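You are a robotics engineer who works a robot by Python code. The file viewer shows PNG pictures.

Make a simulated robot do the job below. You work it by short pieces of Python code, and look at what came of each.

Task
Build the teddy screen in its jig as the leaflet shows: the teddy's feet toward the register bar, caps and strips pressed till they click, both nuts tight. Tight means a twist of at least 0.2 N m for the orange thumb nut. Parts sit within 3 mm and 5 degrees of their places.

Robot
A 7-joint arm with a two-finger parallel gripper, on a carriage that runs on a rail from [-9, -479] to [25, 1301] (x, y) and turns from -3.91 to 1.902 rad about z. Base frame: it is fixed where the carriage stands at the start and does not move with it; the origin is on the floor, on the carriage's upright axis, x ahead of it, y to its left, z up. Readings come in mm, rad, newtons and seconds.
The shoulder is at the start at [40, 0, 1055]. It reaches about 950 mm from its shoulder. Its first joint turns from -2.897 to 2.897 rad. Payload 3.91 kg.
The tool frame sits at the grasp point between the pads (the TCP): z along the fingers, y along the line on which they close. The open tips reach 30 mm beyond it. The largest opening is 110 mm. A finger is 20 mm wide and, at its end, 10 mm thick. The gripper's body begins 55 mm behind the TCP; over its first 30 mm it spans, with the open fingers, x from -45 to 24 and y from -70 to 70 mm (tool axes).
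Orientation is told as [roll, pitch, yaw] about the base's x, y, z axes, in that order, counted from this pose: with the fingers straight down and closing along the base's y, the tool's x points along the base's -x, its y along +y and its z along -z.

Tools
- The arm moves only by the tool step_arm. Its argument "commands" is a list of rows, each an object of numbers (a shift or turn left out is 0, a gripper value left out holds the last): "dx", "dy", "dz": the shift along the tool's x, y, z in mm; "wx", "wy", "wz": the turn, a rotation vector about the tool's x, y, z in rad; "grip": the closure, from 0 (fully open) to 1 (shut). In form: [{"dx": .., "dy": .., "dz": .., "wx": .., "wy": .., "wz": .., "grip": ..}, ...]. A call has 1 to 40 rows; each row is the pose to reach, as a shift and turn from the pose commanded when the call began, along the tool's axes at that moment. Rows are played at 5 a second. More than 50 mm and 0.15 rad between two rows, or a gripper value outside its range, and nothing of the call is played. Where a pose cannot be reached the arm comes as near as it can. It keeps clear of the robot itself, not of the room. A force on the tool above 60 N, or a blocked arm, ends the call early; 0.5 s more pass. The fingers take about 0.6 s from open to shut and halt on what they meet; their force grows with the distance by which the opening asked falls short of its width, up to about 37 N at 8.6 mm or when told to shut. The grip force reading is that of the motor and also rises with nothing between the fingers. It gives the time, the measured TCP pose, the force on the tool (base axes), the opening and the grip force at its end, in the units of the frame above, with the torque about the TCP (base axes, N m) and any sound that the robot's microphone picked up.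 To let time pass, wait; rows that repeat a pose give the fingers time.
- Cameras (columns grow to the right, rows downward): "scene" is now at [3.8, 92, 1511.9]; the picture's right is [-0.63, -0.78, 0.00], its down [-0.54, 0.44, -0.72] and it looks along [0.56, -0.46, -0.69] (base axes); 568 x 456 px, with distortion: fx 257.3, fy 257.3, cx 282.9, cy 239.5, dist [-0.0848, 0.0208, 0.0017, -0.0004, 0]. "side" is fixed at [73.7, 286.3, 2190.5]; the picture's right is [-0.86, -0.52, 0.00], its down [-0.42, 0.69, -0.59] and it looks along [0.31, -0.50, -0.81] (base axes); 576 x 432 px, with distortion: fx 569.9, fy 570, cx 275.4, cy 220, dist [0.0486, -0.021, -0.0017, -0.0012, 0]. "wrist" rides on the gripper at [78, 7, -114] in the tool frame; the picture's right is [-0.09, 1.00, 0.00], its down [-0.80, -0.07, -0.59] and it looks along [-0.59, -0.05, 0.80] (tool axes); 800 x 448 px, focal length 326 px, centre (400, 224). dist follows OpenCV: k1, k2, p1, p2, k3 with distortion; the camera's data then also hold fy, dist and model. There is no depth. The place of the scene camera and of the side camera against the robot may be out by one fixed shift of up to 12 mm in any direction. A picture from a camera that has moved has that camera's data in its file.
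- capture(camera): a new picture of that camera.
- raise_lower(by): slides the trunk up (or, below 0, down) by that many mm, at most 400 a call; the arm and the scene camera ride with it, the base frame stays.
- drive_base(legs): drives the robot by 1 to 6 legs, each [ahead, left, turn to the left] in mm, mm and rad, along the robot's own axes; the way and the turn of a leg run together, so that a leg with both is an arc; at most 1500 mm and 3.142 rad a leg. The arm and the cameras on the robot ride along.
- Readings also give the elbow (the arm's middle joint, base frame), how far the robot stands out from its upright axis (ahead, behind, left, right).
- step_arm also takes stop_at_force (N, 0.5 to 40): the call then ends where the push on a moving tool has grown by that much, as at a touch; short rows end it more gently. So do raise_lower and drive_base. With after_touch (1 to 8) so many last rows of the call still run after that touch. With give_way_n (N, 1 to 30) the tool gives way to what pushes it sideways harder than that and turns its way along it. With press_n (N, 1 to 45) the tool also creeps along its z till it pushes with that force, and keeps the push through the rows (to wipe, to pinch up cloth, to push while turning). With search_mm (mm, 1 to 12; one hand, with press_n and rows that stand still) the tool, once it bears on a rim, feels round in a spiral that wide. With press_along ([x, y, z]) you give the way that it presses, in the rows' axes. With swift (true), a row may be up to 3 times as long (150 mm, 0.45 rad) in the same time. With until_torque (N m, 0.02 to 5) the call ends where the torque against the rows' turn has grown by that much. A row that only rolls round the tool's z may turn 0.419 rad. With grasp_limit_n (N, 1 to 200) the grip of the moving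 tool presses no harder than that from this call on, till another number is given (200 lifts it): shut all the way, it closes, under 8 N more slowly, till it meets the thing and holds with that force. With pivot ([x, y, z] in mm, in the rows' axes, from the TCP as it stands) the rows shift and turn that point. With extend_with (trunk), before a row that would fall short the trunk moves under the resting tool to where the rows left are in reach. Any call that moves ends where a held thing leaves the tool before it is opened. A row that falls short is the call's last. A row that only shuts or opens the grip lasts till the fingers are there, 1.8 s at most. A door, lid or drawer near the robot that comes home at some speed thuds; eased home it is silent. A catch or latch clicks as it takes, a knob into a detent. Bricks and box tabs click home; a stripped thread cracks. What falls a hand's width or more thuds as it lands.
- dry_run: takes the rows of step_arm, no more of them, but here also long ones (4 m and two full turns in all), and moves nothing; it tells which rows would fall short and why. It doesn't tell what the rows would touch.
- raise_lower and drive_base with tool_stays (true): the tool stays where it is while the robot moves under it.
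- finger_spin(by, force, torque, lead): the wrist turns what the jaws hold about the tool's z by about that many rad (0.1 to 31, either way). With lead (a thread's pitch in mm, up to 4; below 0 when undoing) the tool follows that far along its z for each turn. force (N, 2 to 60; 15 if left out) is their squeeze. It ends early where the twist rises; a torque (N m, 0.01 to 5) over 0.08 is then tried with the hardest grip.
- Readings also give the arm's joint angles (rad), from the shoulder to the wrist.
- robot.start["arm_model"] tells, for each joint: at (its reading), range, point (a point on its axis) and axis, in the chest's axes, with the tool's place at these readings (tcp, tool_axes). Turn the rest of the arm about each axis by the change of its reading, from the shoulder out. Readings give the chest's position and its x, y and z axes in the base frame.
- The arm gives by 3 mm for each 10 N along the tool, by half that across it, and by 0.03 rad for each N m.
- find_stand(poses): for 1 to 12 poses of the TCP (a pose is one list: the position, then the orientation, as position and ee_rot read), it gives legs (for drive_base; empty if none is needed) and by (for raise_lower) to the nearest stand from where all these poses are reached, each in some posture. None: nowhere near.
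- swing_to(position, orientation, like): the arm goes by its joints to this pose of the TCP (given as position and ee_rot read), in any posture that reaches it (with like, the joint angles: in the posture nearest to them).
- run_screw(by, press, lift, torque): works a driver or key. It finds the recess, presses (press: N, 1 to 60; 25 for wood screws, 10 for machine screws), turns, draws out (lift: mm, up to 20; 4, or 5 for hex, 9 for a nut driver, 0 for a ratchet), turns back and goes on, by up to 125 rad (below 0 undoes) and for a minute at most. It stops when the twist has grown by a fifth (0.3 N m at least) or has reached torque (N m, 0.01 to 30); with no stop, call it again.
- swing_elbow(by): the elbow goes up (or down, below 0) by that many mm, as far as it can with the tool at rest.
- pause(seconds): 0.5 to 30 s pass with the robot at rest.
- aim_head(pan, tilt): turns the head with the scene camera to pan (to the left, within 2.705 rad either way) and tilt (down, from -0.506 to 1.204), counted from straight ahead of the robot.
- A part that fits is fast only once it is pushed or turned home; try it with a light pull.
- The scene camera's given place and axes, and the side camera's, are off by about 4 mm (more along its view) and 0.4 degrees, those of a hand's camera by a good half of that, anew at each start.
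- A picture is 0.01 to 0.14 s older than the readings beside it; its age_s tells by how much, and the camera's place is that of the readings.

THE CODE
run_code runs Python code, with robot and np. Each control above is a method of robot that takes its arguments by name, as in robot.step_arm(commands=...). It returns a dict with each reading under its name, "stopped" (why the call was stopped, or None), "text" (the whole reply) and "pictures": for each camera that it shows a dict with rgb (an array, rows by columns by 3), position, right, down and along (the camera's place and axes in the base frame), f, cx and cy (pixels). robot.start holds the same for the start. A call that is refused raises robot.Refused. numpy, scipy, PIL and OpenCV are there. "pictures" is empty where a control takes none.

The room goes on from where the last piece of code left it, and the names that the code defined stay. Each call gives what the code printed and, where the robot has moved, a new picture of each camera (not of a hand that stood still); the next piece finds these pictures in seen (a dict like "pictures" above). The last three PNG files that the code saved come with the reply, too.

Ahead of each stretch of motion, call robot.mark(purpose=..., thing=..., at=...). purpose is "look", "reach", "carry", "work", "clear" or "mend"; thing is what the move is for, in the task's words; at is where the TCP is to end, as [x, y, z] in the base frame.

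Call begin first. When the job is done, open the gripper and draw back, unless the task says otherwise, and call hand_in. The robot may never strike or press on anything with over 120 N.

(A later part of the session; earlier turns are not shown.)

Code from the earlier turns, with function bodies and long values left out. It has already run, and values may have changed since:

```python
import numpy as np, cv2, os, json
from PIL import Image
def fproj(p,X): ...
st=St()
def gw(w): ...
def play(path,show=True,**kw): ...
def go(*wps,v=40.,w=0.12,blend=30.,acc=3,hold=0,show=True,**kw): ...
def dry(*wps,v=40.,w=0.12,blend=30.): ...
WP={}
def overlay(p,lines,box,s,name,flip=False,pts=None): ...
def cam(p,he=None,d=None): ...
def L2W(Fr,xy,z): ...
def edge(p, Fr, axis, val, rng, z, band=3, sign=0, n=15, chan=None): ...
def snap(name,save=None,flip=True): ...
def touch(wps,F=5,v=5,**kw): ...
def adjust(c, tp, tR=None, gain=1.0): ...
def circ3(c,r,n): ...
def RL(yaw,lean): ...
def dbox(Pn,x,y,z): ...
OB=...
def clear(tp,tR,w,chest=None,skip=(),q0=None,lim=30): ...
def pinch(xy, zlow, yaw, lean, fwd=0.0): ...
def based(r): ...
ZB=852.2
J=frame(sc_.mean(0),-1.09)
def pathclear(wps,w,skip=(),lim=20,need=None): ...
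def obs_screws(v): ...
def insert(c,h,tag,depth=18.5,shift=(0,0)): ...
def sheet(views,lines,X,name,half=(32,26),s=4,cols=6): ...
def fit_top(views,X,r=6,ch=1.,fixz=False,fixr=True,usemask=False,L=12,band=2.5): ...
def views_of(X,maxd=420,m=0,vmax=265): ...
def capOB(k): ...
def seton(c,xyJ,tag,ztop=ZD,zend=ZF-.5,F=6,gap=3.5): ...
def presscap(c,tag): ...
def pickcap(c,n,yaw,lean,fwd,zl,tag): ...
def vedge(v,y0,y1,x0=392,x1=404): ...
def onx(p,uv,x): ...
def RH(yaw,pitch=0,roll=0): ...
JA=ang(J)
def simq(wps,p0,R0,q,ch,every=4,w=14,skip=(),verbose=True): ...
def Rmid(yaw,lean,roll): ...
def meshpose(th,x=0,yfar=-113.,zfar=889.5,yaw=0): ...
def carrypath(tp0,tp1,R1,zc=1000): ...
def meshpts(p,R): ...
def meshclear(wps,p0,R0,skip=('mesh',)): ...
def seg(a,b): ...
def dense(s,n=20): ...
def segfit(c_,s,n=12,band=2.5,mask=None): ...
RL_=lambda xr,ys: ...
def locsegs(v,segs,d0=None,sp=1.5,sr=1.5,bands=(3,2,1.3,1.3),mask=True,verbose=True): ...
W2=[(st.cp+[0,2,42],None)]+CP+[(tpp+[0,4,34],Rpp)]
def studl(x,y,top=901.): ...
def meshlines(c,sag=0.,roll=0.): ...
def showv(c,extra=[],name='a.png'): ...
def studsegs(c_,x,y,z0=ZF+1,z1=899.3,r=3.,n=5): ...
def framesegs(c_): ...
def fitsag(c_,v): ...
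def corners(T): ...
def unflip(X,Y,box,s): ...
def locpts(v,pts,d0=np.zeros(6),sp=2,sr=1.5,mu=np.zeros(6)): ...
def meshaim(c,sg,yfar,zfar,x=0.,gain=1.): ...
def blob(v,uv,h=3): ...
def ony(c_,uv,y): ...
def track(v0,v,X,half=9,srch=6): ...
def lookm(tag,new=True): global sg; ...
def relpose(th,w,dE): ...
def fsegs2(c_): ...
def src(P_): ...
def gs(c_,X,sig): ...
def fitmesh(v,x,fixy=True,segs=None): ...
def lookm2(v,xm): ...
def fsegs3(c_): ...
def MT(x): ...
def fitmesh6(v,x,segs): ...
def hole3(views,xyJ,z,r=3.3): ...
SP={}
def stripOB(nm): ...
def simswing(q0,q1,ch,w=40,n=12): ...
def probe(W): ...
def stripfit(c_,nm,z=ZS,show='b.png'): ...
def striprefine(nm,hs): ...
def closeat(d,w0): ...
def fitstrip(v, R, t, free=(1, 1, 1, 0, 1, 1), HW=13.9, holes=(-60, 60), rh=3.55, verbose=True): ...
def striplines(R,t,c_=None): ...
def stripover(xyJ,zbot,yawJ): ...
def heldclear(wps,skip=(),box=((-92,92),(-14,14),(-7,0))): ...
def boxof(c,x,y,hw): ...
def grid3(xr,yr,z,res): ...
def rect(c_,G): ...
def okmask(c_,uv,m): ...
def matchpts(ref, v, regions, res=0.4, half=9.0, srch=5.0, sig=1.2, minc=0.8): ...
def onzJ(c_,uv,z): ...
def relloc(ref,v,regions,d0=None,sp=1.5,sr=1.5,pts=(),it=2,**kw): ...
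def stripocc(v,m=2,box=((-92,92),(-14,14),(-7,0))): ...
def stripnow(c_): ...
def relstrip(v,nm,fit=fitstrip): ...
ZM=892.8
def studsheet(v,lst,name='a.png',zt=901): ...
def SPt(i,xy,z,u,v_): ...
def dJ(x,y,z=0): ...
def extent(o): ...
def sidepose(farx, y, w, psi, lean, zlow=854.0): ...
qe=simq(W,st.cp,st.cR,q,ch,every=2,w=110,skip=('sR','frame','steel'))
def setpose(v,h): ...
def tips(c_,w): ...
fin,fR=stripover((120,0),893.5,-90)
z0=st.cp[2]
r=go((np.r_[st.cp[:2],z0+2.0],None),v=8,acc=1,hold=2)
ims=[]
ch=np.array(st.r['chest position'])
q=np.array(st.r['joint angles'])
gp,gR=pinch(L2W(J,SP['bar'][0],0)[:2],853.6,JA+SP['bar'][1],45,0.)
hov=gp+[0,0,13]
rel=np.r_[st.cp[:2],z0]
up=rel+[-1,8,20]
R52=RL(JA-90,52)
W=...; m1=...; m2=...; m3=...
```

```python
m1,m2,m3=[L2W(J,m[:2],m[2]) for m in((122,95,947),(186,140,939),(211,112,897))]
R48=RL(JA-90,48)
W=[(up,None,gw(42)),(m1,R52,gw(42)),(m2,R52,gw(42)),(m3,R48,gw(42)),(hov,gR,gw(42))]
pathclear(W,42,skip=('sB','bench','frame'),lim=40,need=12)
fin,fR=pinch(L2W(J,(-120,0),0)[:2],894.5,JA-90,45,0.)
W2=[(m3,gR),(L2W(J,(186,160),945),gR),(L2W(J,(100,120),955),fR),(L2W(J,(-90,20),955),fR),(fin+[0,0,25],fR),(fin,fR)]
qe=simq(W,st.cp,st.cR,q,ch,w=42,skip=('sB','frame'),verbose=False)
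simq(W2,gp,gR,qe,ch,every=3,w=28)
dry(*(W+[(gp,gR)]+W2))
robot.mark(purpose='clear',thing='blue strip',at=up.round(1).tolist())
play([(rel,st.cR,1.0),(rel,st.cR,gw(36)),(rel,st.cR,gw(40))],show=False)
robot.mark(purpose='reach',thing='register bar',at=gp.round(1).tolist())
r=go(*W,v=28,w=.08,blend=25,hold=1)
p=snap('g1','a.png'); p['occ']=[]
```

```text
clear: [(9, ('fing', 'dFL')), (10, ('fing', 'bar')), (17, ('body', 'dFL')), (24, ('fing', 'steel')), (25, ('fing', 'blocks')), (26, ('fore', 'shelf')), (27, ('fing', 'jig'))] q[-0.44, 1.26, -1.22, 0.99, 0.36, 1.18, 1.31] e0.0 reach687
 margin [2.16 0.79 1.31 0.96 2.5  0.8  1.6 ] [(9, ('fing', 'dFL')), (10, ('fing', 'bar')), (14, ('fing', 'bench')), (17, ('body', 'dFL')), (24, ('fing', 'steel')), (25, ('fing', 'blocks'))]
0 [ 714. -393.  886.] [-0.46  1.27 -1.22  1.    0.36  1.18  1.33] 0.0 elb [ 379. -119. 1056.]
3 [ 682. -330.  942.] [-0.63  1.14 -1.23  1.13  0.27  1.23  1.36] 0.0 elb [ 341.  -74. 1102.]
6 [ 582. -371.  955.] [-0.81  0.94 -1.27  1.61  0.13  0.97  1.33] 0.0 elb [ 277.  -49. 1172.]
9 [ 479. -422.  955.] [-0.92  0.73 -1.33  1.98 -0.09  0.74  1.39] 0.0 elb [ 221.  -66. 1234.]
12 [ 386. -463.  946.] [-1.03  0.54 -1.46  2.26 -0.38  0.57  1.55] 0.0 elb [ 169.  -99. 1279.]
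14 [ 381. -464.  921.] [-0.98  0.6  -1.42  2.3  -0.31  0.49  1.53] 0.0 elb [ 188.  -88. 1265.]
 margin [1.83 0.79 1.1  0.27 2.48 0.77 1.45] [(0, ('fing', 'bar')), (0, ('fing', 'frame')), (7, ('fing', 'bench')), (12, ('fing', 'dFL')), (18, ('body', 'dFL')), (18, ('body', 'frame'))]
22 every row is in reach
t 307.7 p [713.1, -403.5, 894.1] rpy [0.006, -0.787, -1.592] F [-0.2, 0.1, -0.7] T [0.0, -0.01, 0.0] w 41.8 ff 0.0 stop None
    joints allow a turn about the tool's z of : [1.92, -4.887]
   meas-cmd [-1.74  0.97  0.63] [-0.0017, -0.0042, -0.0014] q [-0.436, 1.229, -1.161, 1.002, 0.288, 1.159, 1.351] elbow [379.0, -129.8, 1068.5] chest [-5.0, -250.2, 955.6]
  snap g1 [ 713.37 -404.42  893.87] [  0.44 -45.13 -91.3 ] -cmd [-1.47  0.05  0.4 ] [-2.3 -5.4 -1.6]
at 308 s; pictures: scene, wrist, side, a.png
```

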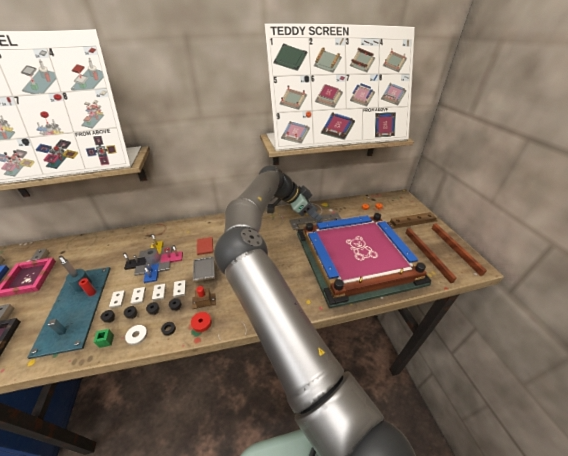

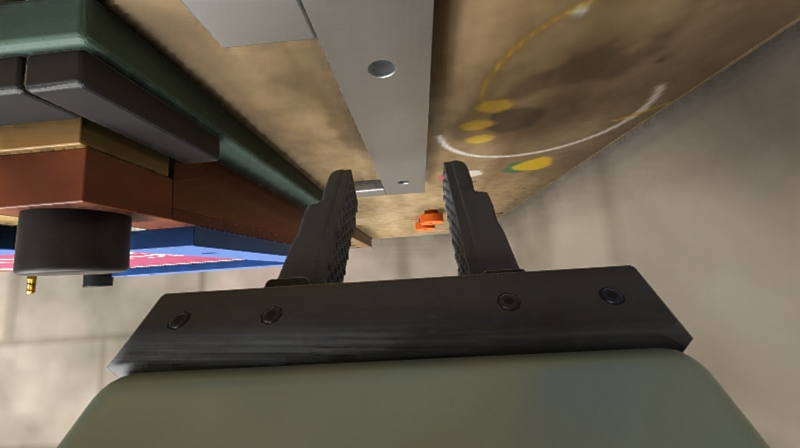

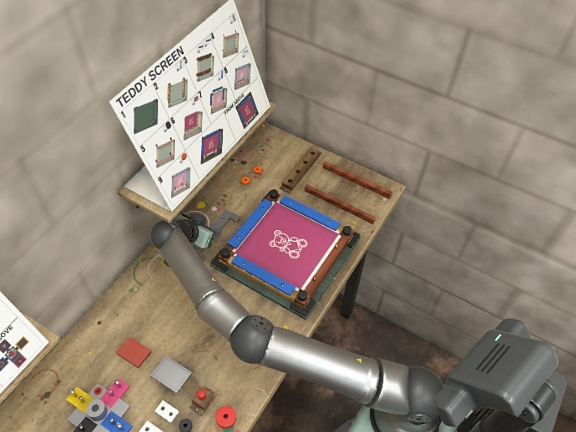

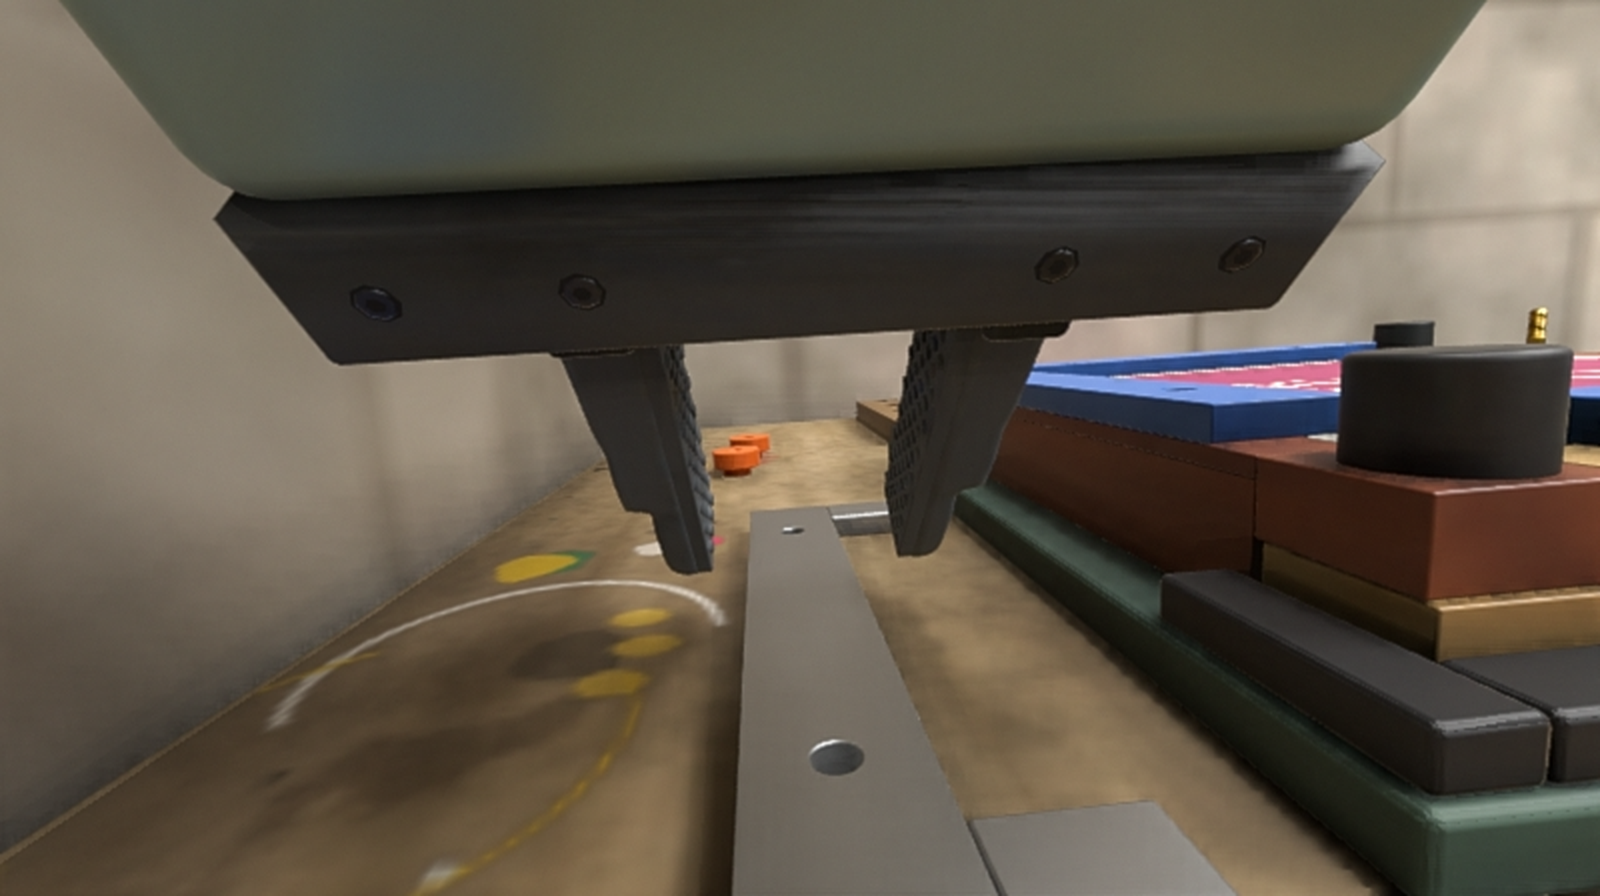

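```python
def fitbar(v,R,t,verbose=True): return fitstrip(v,R,t,rh=3.7,HW=13.85,verbose=verbose)
WP['g1']['d']=np.array([.3,-1.6,-.2,0,0,1.])
h=relstrip('g1','bar',fitbar); c=setpose('g1',h); print(tips(c,42))
im1=overlay(c,striplines(h['SR'],h['St'],c),(320,20,480,220),4.5,None,flip=True)
c6=cam('r6',None,WP['r5']['d'])
im2=overlay(c6,[np.array([L2W(J,(x,157.4),z) for x in(227,175)]) for z in(ZB,859.1)],(110,60,330,260),4.5,None,flip=True)
Image.fromarray(np.hstack([im1,im2])).save('b.png')
```

```text
strip in tool [16.93  0.39 31.55] x axis [-0.7048, 0.0013, 0.7094] res 0.15 low corner above bottom 14.41
hand [ 714.24 -406.74  893.34] [  0.44 -45.19 -91.28] minus reading [ 0.57 -0.72 -0.33]
d [ 0.87 -2.32 -0.53 -1.    0.02  0.34]
[array([233.4,  63.1, 866.6]), array([191.4,  63. , 866.4])]
at 308 s; pictures: b.png
```

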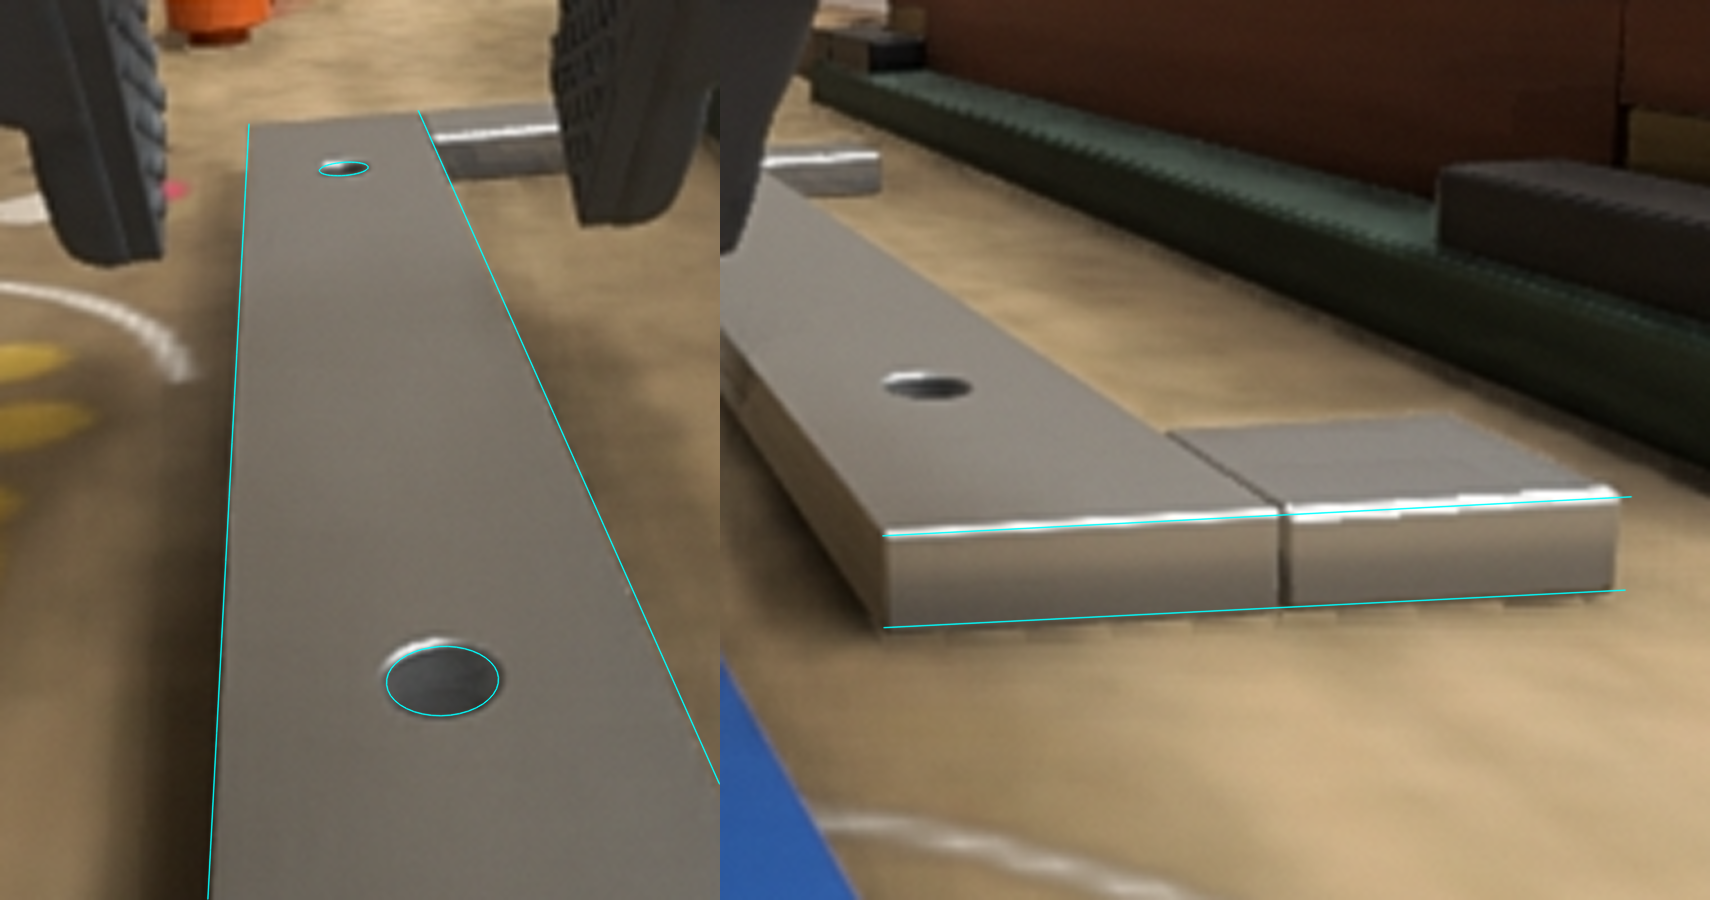

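```python
cp,cR=adjust(c,gp+[-.8,-1.2,.9],gR)
r=touch([(cp+[0,0,6],cR,gw(38)),(cp,cR,gw(38))],F=5,v=7)
p=snap('g2'); p['occ']=[]; WP['g2']['d']=WP['g1']['d']
h=relstrip('g2','bar',fitbar); c=setpose('g2',h); print(tips(c,38))
```

```text
t 308.7 p [714.4, -403.9, 880.3] rpy [-0.003, -0.786, -1.586] F [-0.4, -0.3, -0.1] T [0.04, -0.01, 0.01] w 38.6 ff 0.1 stop None
    joints allow a turn about the tool's z of : [1.92, -4.887]
  snap g2 [ 713.83 -403.95  880.6 ] [ -0.17 -45.04 -90.86] -cmd [-0.81 -0.55 -0.9 ] [-4.  -3.3 -2.8]
strip in tool [ 7.25  0.18 23.01] x axis [-0.7061, 0.0007, 0.7081] res 0.18 low corner above bottom 1.53
hand [ 714.69 -406.02  880.48] [ -0.17 -45.08 -90.81] minus reading [-0.02  0.25  0.41]
d [ 0.85 -2.07 -0.12 -0.72  0.02  0.88]
[array([231.6,  63.9, 853.6]), array([193.6,  63.8, 853.7])]
at 309 s; pictures: scene, wrist, side
```

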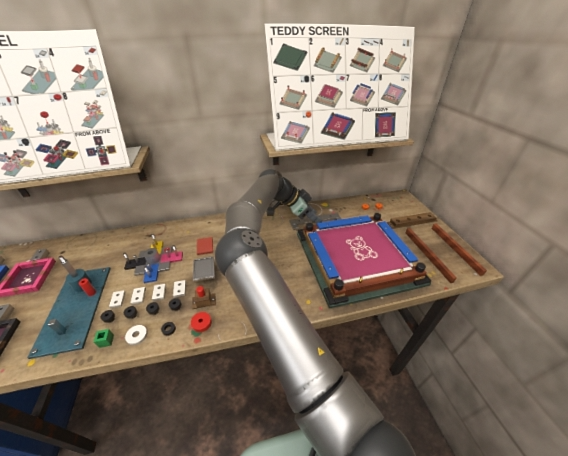

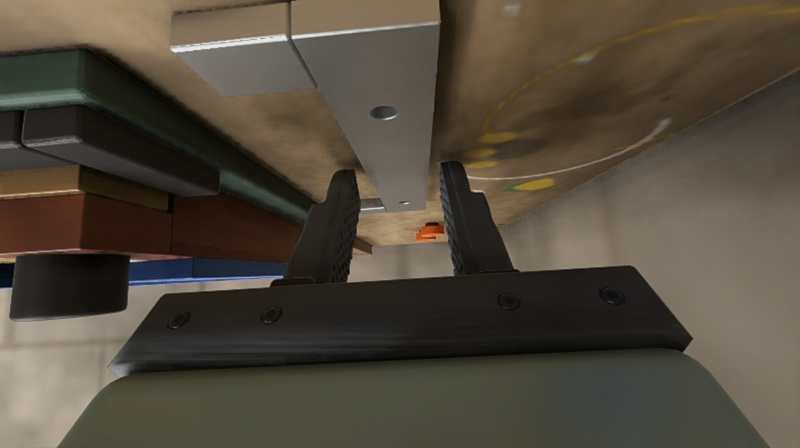

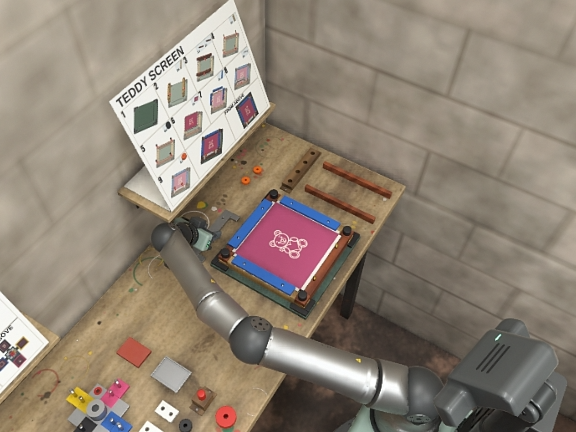

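```python
r=play([(st.cp,st.cR,gw(34)),(st.cp,st.cR,gw(30)),(st.cp,st.cR,gw(25)),(st.cp,st.cR,1.0),(st.cp,st.cR,1.0)])
p=snap('g3','a.png'); p['occ']=[]
SR,St=fitbar('g3',h['SR'],h['St']); SR,St=fitbar('g3',SR,St)
OB.pop('bar',None); OB.pop('barlegs',None)
def barclear(W):
    heldclear(W)
    for s in(1,-1): heldclear(W,box=((s*76,s*92),(-38,-14),(-7,0)))
hp_,hR_=stripover((-55,45),923,-90)
a1,_=stripover((214,75),864,-90)
a2,_=stripover((214,140),912,-90)
a3,_=stripover((185,152),926,-90)
a4,_=stripover((100,125),927,-90)
W=[(a1,st.cR),(a2,hR_),(a3,hR_),(a4,hR_),(hp_,hR_)]
barclear(W); pathclear(W,27,lim=45,skip=('bench',),need=8)
```

```text
t 310.1 p [714.4, -403.9, 880.4] rpy [-0.007, -0.782, -1.582] F [-0.6, 1.7, 0.4] T [0.02, 0.02, -0.02] w 27.2 ff 36.2 stop None
    mean force : [0.33, 0.1, -0.01]
    joints allow a turn about the tool's z of : [1.92, -4.887]
   meas-cmd [-0.24 -0.49 -1.1 ] [0.0001, -0.0005, -0.0019] q [-0.431, 1.244, -1.148, 0.998, 0.291, 1.155, 1.354] elbow [379.1, -132.2, 1061.5] chest [-5.0, -250.3, 955.6]
  snap g3 [ 714.48 -404.15  880.48] [ -0.36 -44.81 -90.67] -cmd [-0.17 -0.75 -1.02] [-0.  -1.  -1.9]
strip in tool [ 6.88 -0.14 22.82] x axis [-0.7134, 0.0016, 0.7008] res 0.24 low corner above bottom 1.12
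strip in tool [ 6.99 -0.15 22.88] x axis [-0.7118, 0.0012, 0.7024] res 0.19 low corner above bottom 1.24
held [(16, 'dFL'), (21, 'steel'), (22, 'sL'), (25, 'sB'), (28, 'frame'), (41, 'dNL')]
held [(23, 'jig'), (25, 'sB'), (25, 'steel'), (28, 'frame'), (28, 'studs'), (43, 'dFL')]
held [(20, 'dNL'), (21, 'steel'), (22, 'jig'), (22, 'sL'), (25, 'blocks'), (28, 'frame')]
clear: [(17, ('fing', 'dFL')), (21, ('body', 'dFL')), (23, ('body', 'frame')), (26, ('body', 'brk2')), (26, ('fing', 'sL')), (27, ('fing', 'steel')), (27, ('fore', 'shelf'))] q[-0.96, 0.58, -1.29, 2.08, -0.31, 0.72, 1.58] e0.0 reach439
at 310 s; pictures: scene, wrist, side, a.png
```

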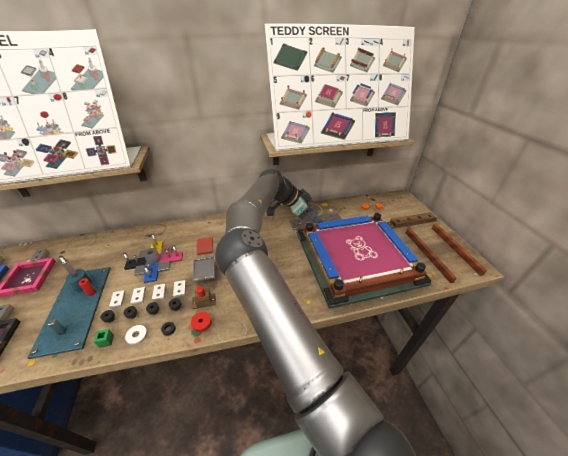

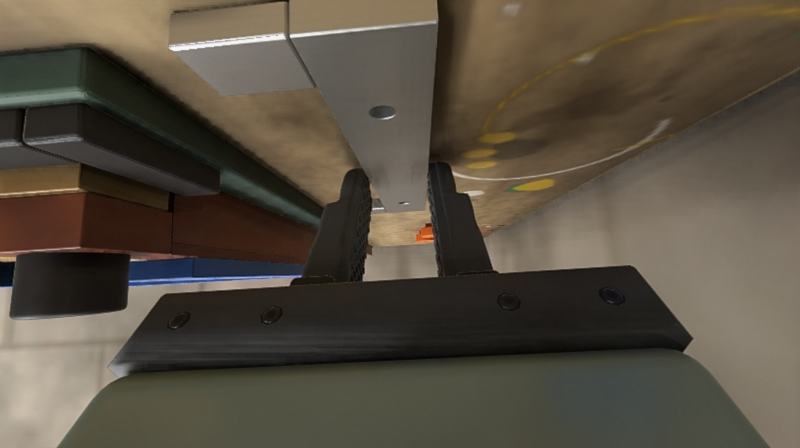

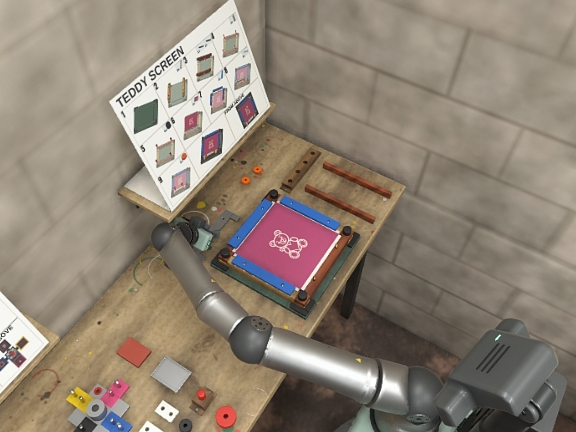

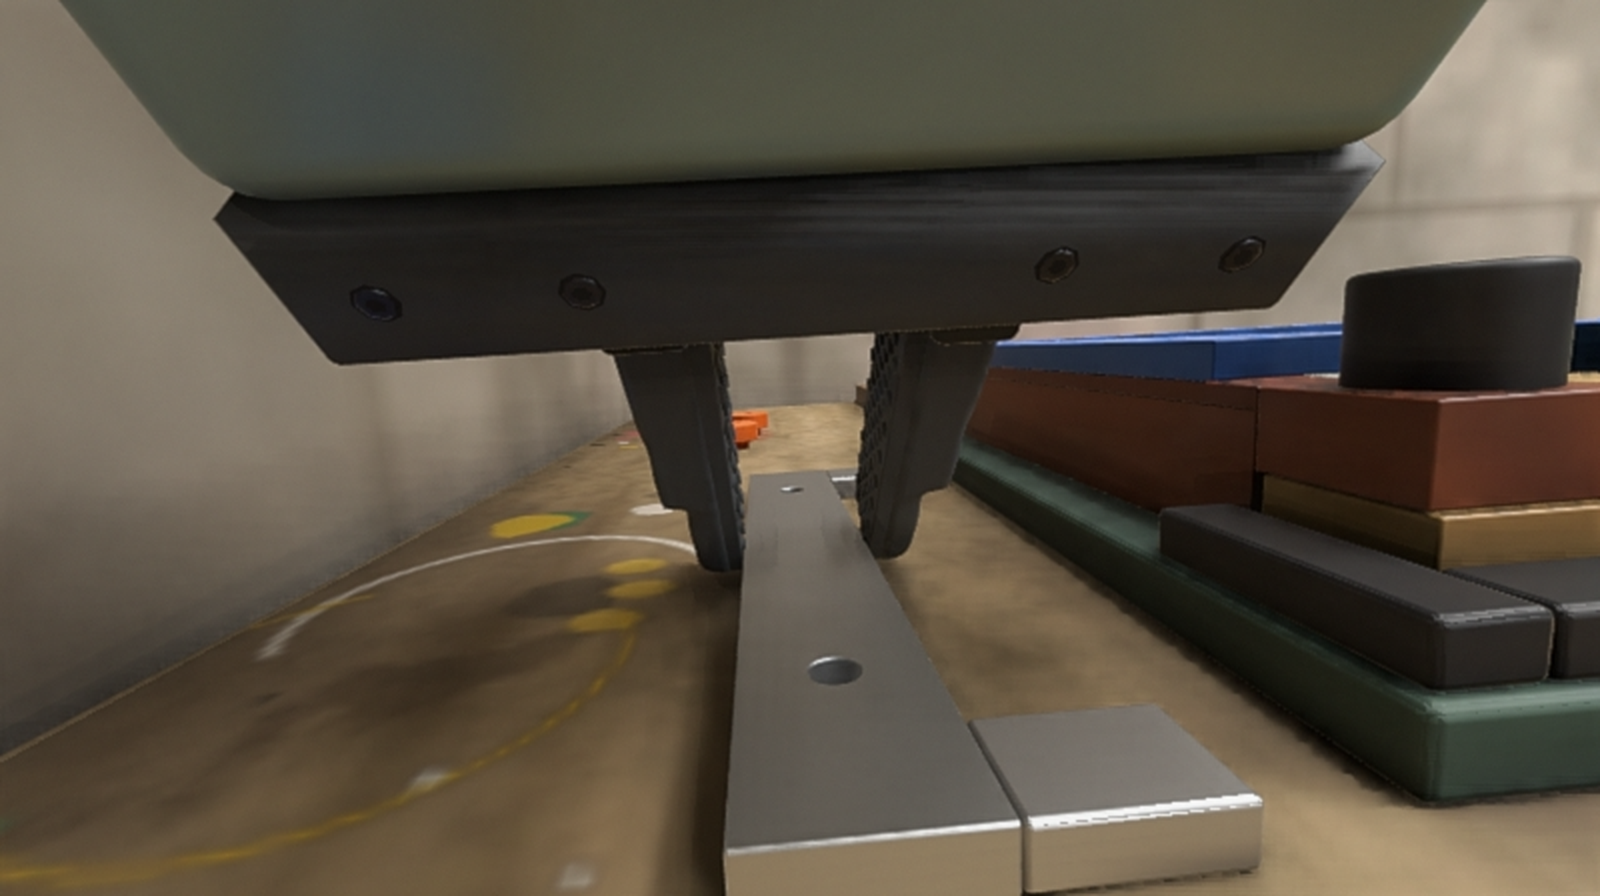

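```python
print(list(WP.keys()))
import glob,os
print(sorted(glob.glob('*.png')))
sd=seen['side']['rgb']; sc=seen['scene']['rgb']
a=cv2.resize(sd[70:205,150:270],None,fx=7,fy=7,interpolation=cv2.INTER_CUBIC); b=cv2.resize(sc[72:150,272:415],None,fx=7,fy=7,interpolation=cv2.INTER_CUBIC)
im=np.zeros((max(a.shape[0],b.shape[0]),a.shape[1]+b.shape[1],3),np.uint8); im[:a.shape[0],:a.shape[1]]=a; im[:b.shape[0],a.shape[1]:]=b
Image.fromarray(im).save('a.png')
```

```text
['l1', 'l2', 'a1', 'a2', 's0', 'd1', 'a3', 'a4', 'a5', 'a6', 'a7', 'a8', 'a9', 'a10', 'a11', 'b1', 'b2', 'b3', 'b4', 'b5', 'b6', 'b7', 'b8', 'c1', 'c2', 'c3', 'c4', 'c5', 'c6', 'c7', 'c8', 'c9', 'd2', 'd3', 'd4', 'd5', 'd6', 'd7', 'd8', 'd9', 'e1', 'e2', 'e3', 'e4', 'e5', 'e6', 'e7', 'e8', 'e9', 'e10', 'f1', 'f2a', 'f2b', 'f3', 'f4', 'f5', 'f6', 'g1', 'g2a', 'g2b', 'g3', 'g4a', 'g4b', 'g5', 'g6', 'h1', 'h2a', 'h2b', 'h3', 'h4a', 'h4b', 'h5', 'h6', 'h7', 'i1', 'i2', 'i3', 'i4', 'i5a', 'i5b', 'i6', 'i7', 'j1', 'j2', 'j3', 'j4', 'j5a', 'j5b', 'j6', 'k1', 'k2a', 'k2b', 'k3', 'k4a', 'k4b', 'k5', 'm1', 'm2', 'm3', 'm4', 'm5a', 'm5b', 'm6', 'm7', 'm8', 'n0', 'n1', 'n2', 'n3', 'n4', 'n5', 'n6', 'n7', 'n8', 'n9', 'n10', 'n11', 'n12', 'n13', 'p1', 'p2', 'p3', 'p4', 'p5', 'p6', 'p7', 'p8', 'q1', 'q2', 'q3', 'q4', 'q5', 'q6', 'q7', 'q8', 'q9', 'q10', 'r1', 'r2', 'r3', 'r4', 'r5', 'r6', 'r7', 'r8', 'r9', 'r10', 'r11', 'r12', 'g2']
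['a.png', 'b.png', 'c.png']
at 310 s; pictures: a.png
```

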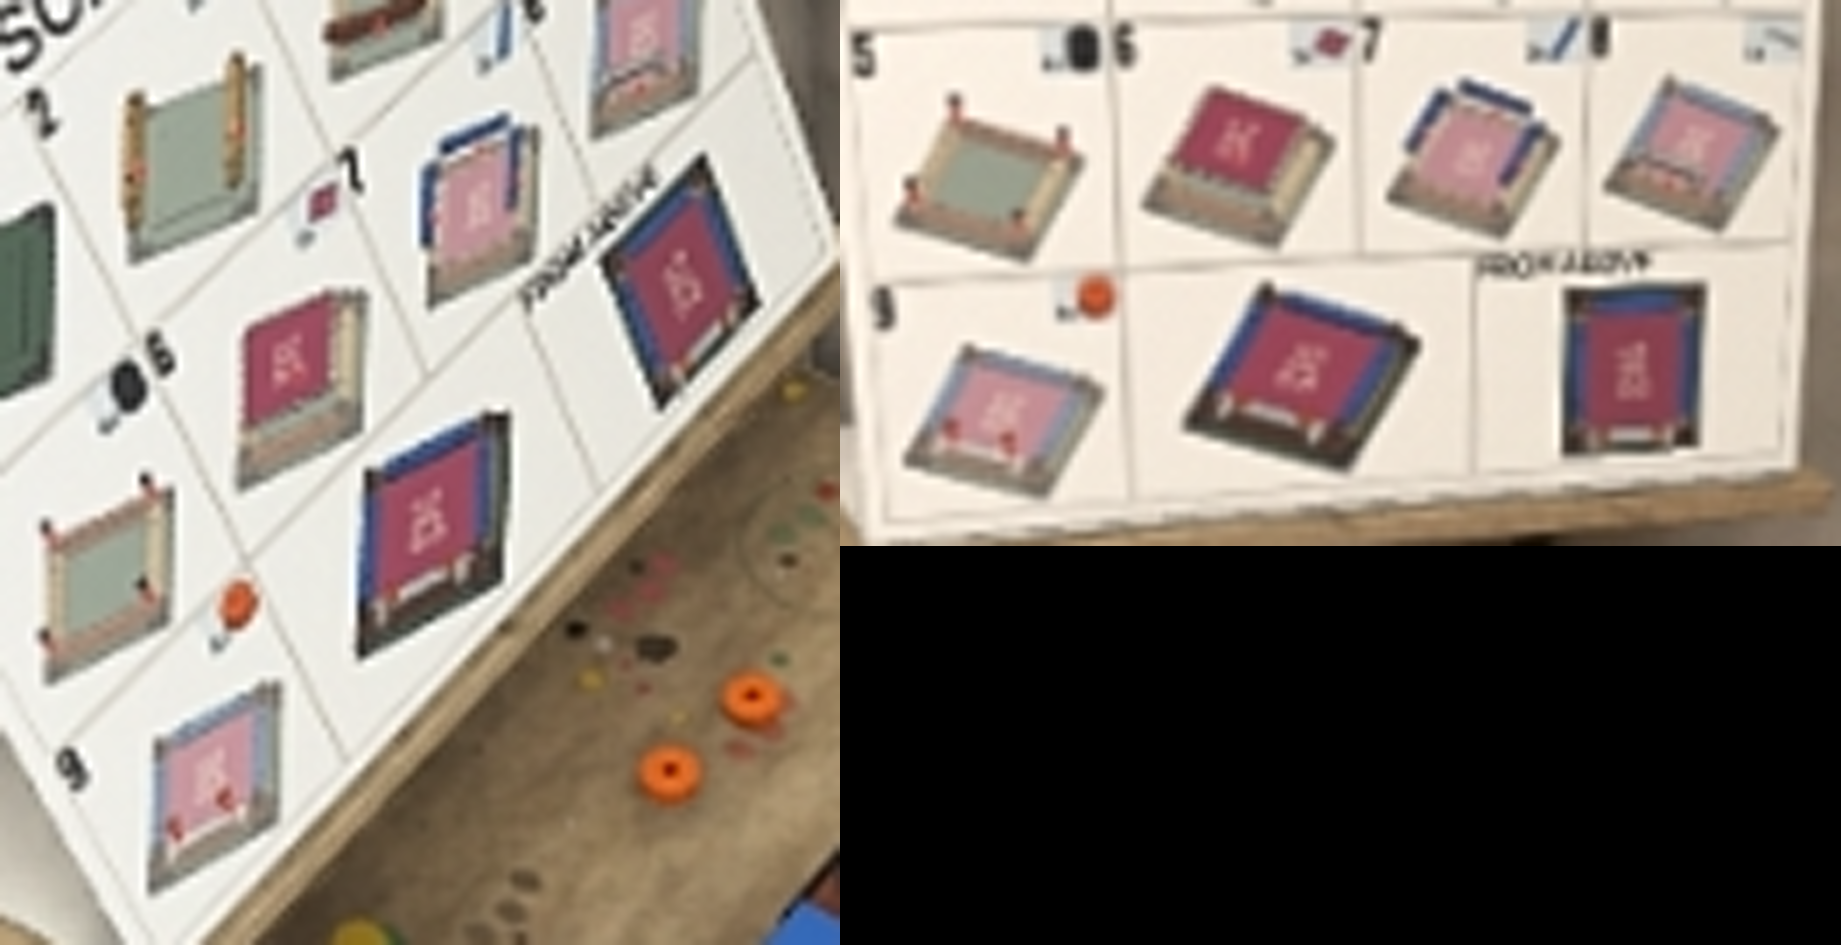

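```python
fin,fR=stripover((-120,0),893.3,-90)
robot.mark(purpose='carry',thing='register bar',at=fin.round(1).tolist())
r=go(*W,v=32,blend=30,hold=1)
p=snap('g4','a.png'); p['occ']=[]
SR,St=fitbar('g4',SR,St)
def barocc(v):
    stripocc(v)
    for s in(1,-1): WP[v]['occ'].append(np.array([[x,y,z] for x in(s*74,s*93) for y in(-40,-12) for z in(-7,0)])@SR.T+St)
barocc('g4')
c=relloc('r12' if 0 else 'r10','g4',[((-70,70),(-60,60),ZM)],d0=[.3,-1.6,-.2,2,0,0],sp=2,sr=2,sig=1.8); stripnow(c)
```

```text
t 313.5 p [447.0, -421.1, 951.3] rpy [0.0, -0.781, -1.592] F [0.1, 0.3, -1.9] T [0.02, -0.01, 0.01] w 27.2 ff 35.7 stop None
    joints allow a turn about the tool's z of : [2.618, -5.061]
   meas-cmd [0.07 0.31 0.11] [-0.0023, -0.0021, -0.001] q [-1.031, 0.827, -1.501, 2.086, 0.134, 0.695, 1.187] elbow [213.4, -28.6, 1211.5] chest [-4.4, -251.1, 956.2]
  snap g4 [ 446.62 -421.68  951.16] [ -0.03 -44.69 -91.24] -cmd [-0.31 -0.27 -0.03] [-1.3 -1.8 -1.7]
strip in tool [ 6.92 -0.13 23.31] x axis [-0.7105, 0.0006, 0.7037] res 0.21 low corner above bottom 1.5
n 71 {np.float64(892.8): (71, [0.06, 0.05])} d [-0.14 -2.03 -0.72  1.61 -1.48  0.81] +- [0.12 0.22 0.14 0.67 0.76 1.21]
strip centre [-55.32  42.35] bottom 921.98 yaw -90.09 tilt x,y (mrad) [-2.2  3.3] holes [[-55.21, 102.36, 922.12], [-55.39, -17.64, 921.85]]
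at 314 s; pictures: scene, wrist, side, a.png
```

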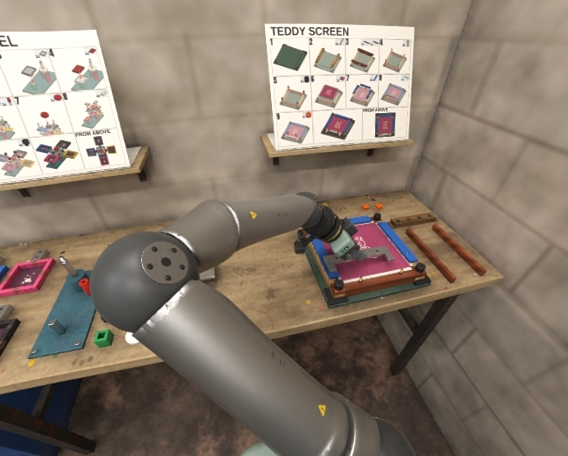

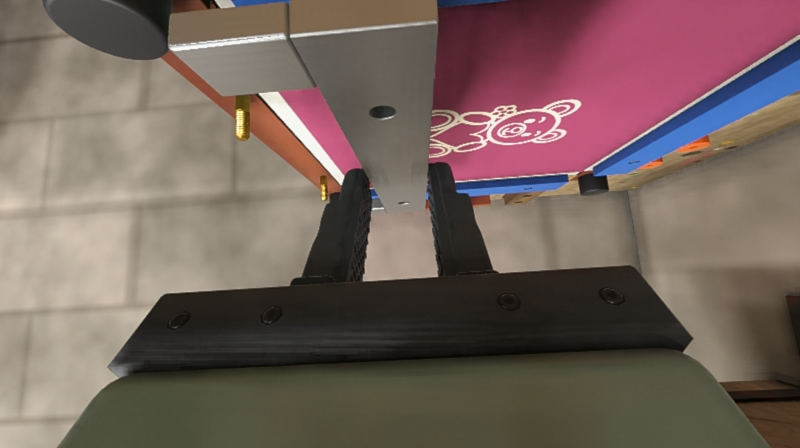

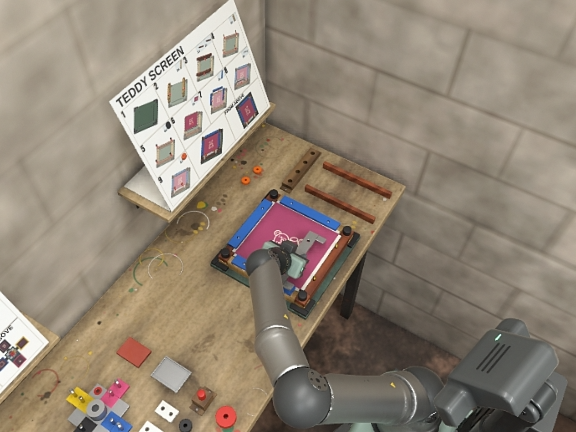

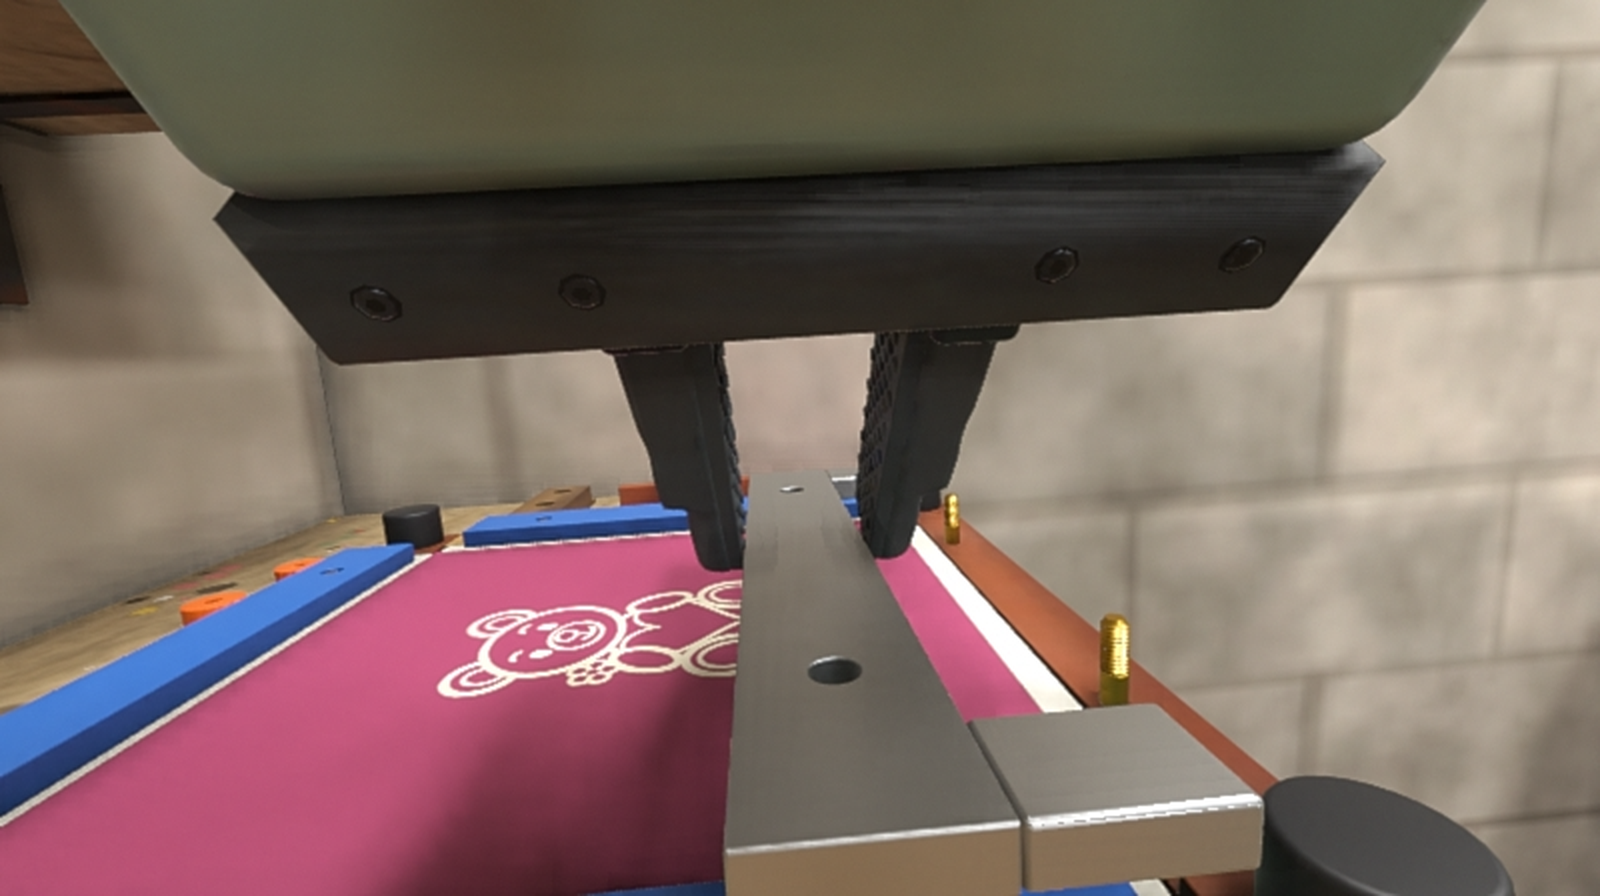

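```python
def brassview(v,lst,name,zt=914,hwmm=14):
    c=cam(v); ims=[]; B=[]
    for x,y in lst:
        X=L2W(J,(x,y),903); hw=int(np.clip(326*hwmm/((X-c['position'])@c['along']),10,60))
        uv=fproj(c,X)[0]; box=[int(uv[0])-hw,max(int(uv[1])-hw,0),int(uv[0])+hw,max(int(uv[1])-hw,0)+2*hw]
        Ls=[dense(s) for s,n in studsegs(c,x,y,893,zt-1.2)]+[np.array(circ3(L2W(J,(x,y),z),r,np.array([0,0,1.]))) for z,r in((zt,1.8),(893,3))]
        im=overlay(c,Ls,box,480/(2*hw),None,flip=True); im0=overlay(c,[],box,480/(2*hw),None,flip=True)
        ims.append(np.hstack([cv2.resize(im,(480,480)),cv2.resize(im0,(480,480))])); B.append((box,480/(2*hw)))
    Image.fromarray(np.vstack(ims)).save(name); return B
B=brassview('g4',[(-120,60),(-120,-60)],'a.png')
print('outer',edge(c,J,0,-135,(-90,90),893,band=2.5),'mesh edge',edge(c,J,0,-111,(-50,50),893,band=2.5),'inner',edge(c,J,0,-102,(-50,50),ZM,band=2.5))
```

```text
outer (np.float64(-134.04), np.float64(-0.16), 0.03) mesh edge (np.float64(-112.52), np.float64(0.04), 0.04) inner (np.float64(-103.68), np.float64(-0.05), 0.02)
at 314 s; pictures: a.png
```

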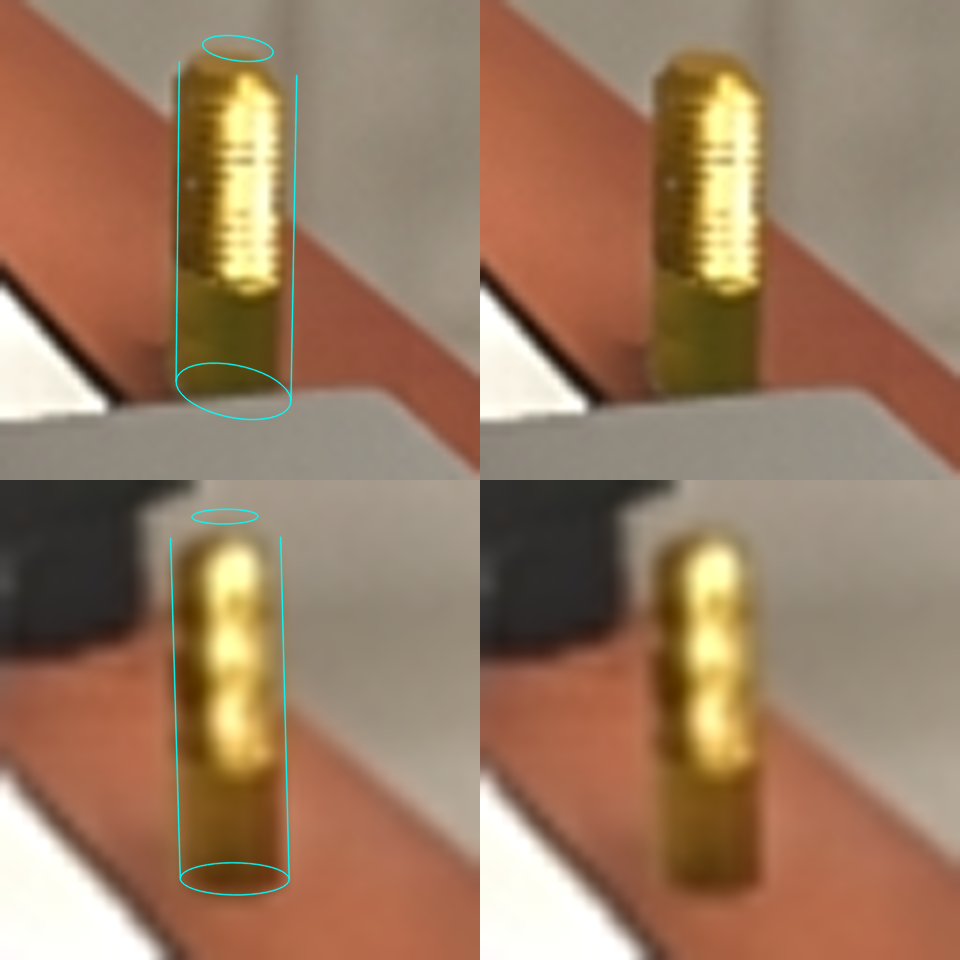

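```python
TG=np.array([-119.7,-.2])
tp,tR=stripover(TG,917,-90.05)
cp,cR=adjust(c,tp,tR)
mid=np.r_[cp[:2]+(st.cp[:2]-cp[:2])*.12,cp[2]+3.5]
barclear([(mid,cR),(cp,cR)]); pathclear([(mid,cR),(cp,cR)],27,lim=40)
r=go((mid,cR),(cp,cR),v=25,blend=6,acc=2,hold=1)
p=snap('g5','a.png'); p['occ']=[]
SR,St=fitbar('g5',SR,St); barocc('g5')
RG=[((-70,70),(-60,60),ZM)]
c=relloc('g4','g5',RG,sig=1.6); stripnow(c)
c=relloc('q4','g5',RG,sig=1.8,d0=WP['g5']['d']); stripnow(c)
```

```text
held [(4, 'studs'), (12, 'dNL'), (20, 'dNR'), (20, 'sL'), (20, 'steel'), (23, 'frame')]
held [(8, 'studs'), (23, 'dNR'), (23, 'frame'), (42, 'sR'), (43, 'blocks'), (52, 'jig')]
held [(11, 'dNL'), (20, 'studs'), (21, 'sL'), (23, 'frame'), (23, 'steel'), (42, 'blocks')]
clear: [(25, ('fing', 'frame')), (30, ('fing', 'studs'))] q[-1.06, 0.71, -1.58, 2.27, -0.0, 0.53, 1.19] e0.0 reach381
t 314.8 p [383.5, -463.4, 945.7] rpy [0.0, -0.781, -1.592] F [0.5, 0.1, -1.2] T [0.01, 0.0, -0.02] w 27.2 ff 36.0 stop None
    joints allow a turn about the tool's z of : [2.793, -5.061]
   meas-cmd [ 1.69 -0.72 -0.48] [-0.0002, -0.0054, -0.0016] q [-1.049, 0.756, -1.593, 2.265, 0.089, 0.532, 1.114] elbow [197.9, -43.3, 1238.1] chest [-4.4, -251.2, 956.2]
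  snap g5 [ 383.54 -463.6   945.66] [ -0.01 -44.75 -91.19] -cmd [ 1.72 -0.92 -0.52] [-0.2 -5.2 -1.4]
strip in tool [ 6.95 -0.13 23.41] x axis [-0.7098, 0.0011, 0.7044] res 0.2 low corner above bottom 1.59
n 58 {np.float64(892.8): (58, [0.02, 0.05])} d [ 0.44 -1.76 -0.67  1.14 -1.46 -0.16] +- [0.15 0.24 0.18 0.71 0.66 0.9 ]
strip centre [-117.01   -0.56] bottom 916.46 yaw -90.06 tilt x,y (mrad) [-1.8  3.4] holes [[-116.93, 59.45, 916.56], [-117.05, -60.55, 916.35]]
n 71 {np.float64(892.8): (71, [0.02, 0.01])} d [ 0.69 -2.22 -0.86  2.5  -1.7   0.33] +- [0.09 0.16 0.11 0.56 0.47 0.79]
strip centre [-116.75   -0.98] bottom 916.25 yaw -90.03 tilt x,y (mrad) [-3.1  3.6] holes [[-116.69, 59.04, 916.44], [-116.75, -60.96, 916.06]]
at 315 s; pictures: scene, wrist, side, a.png
```

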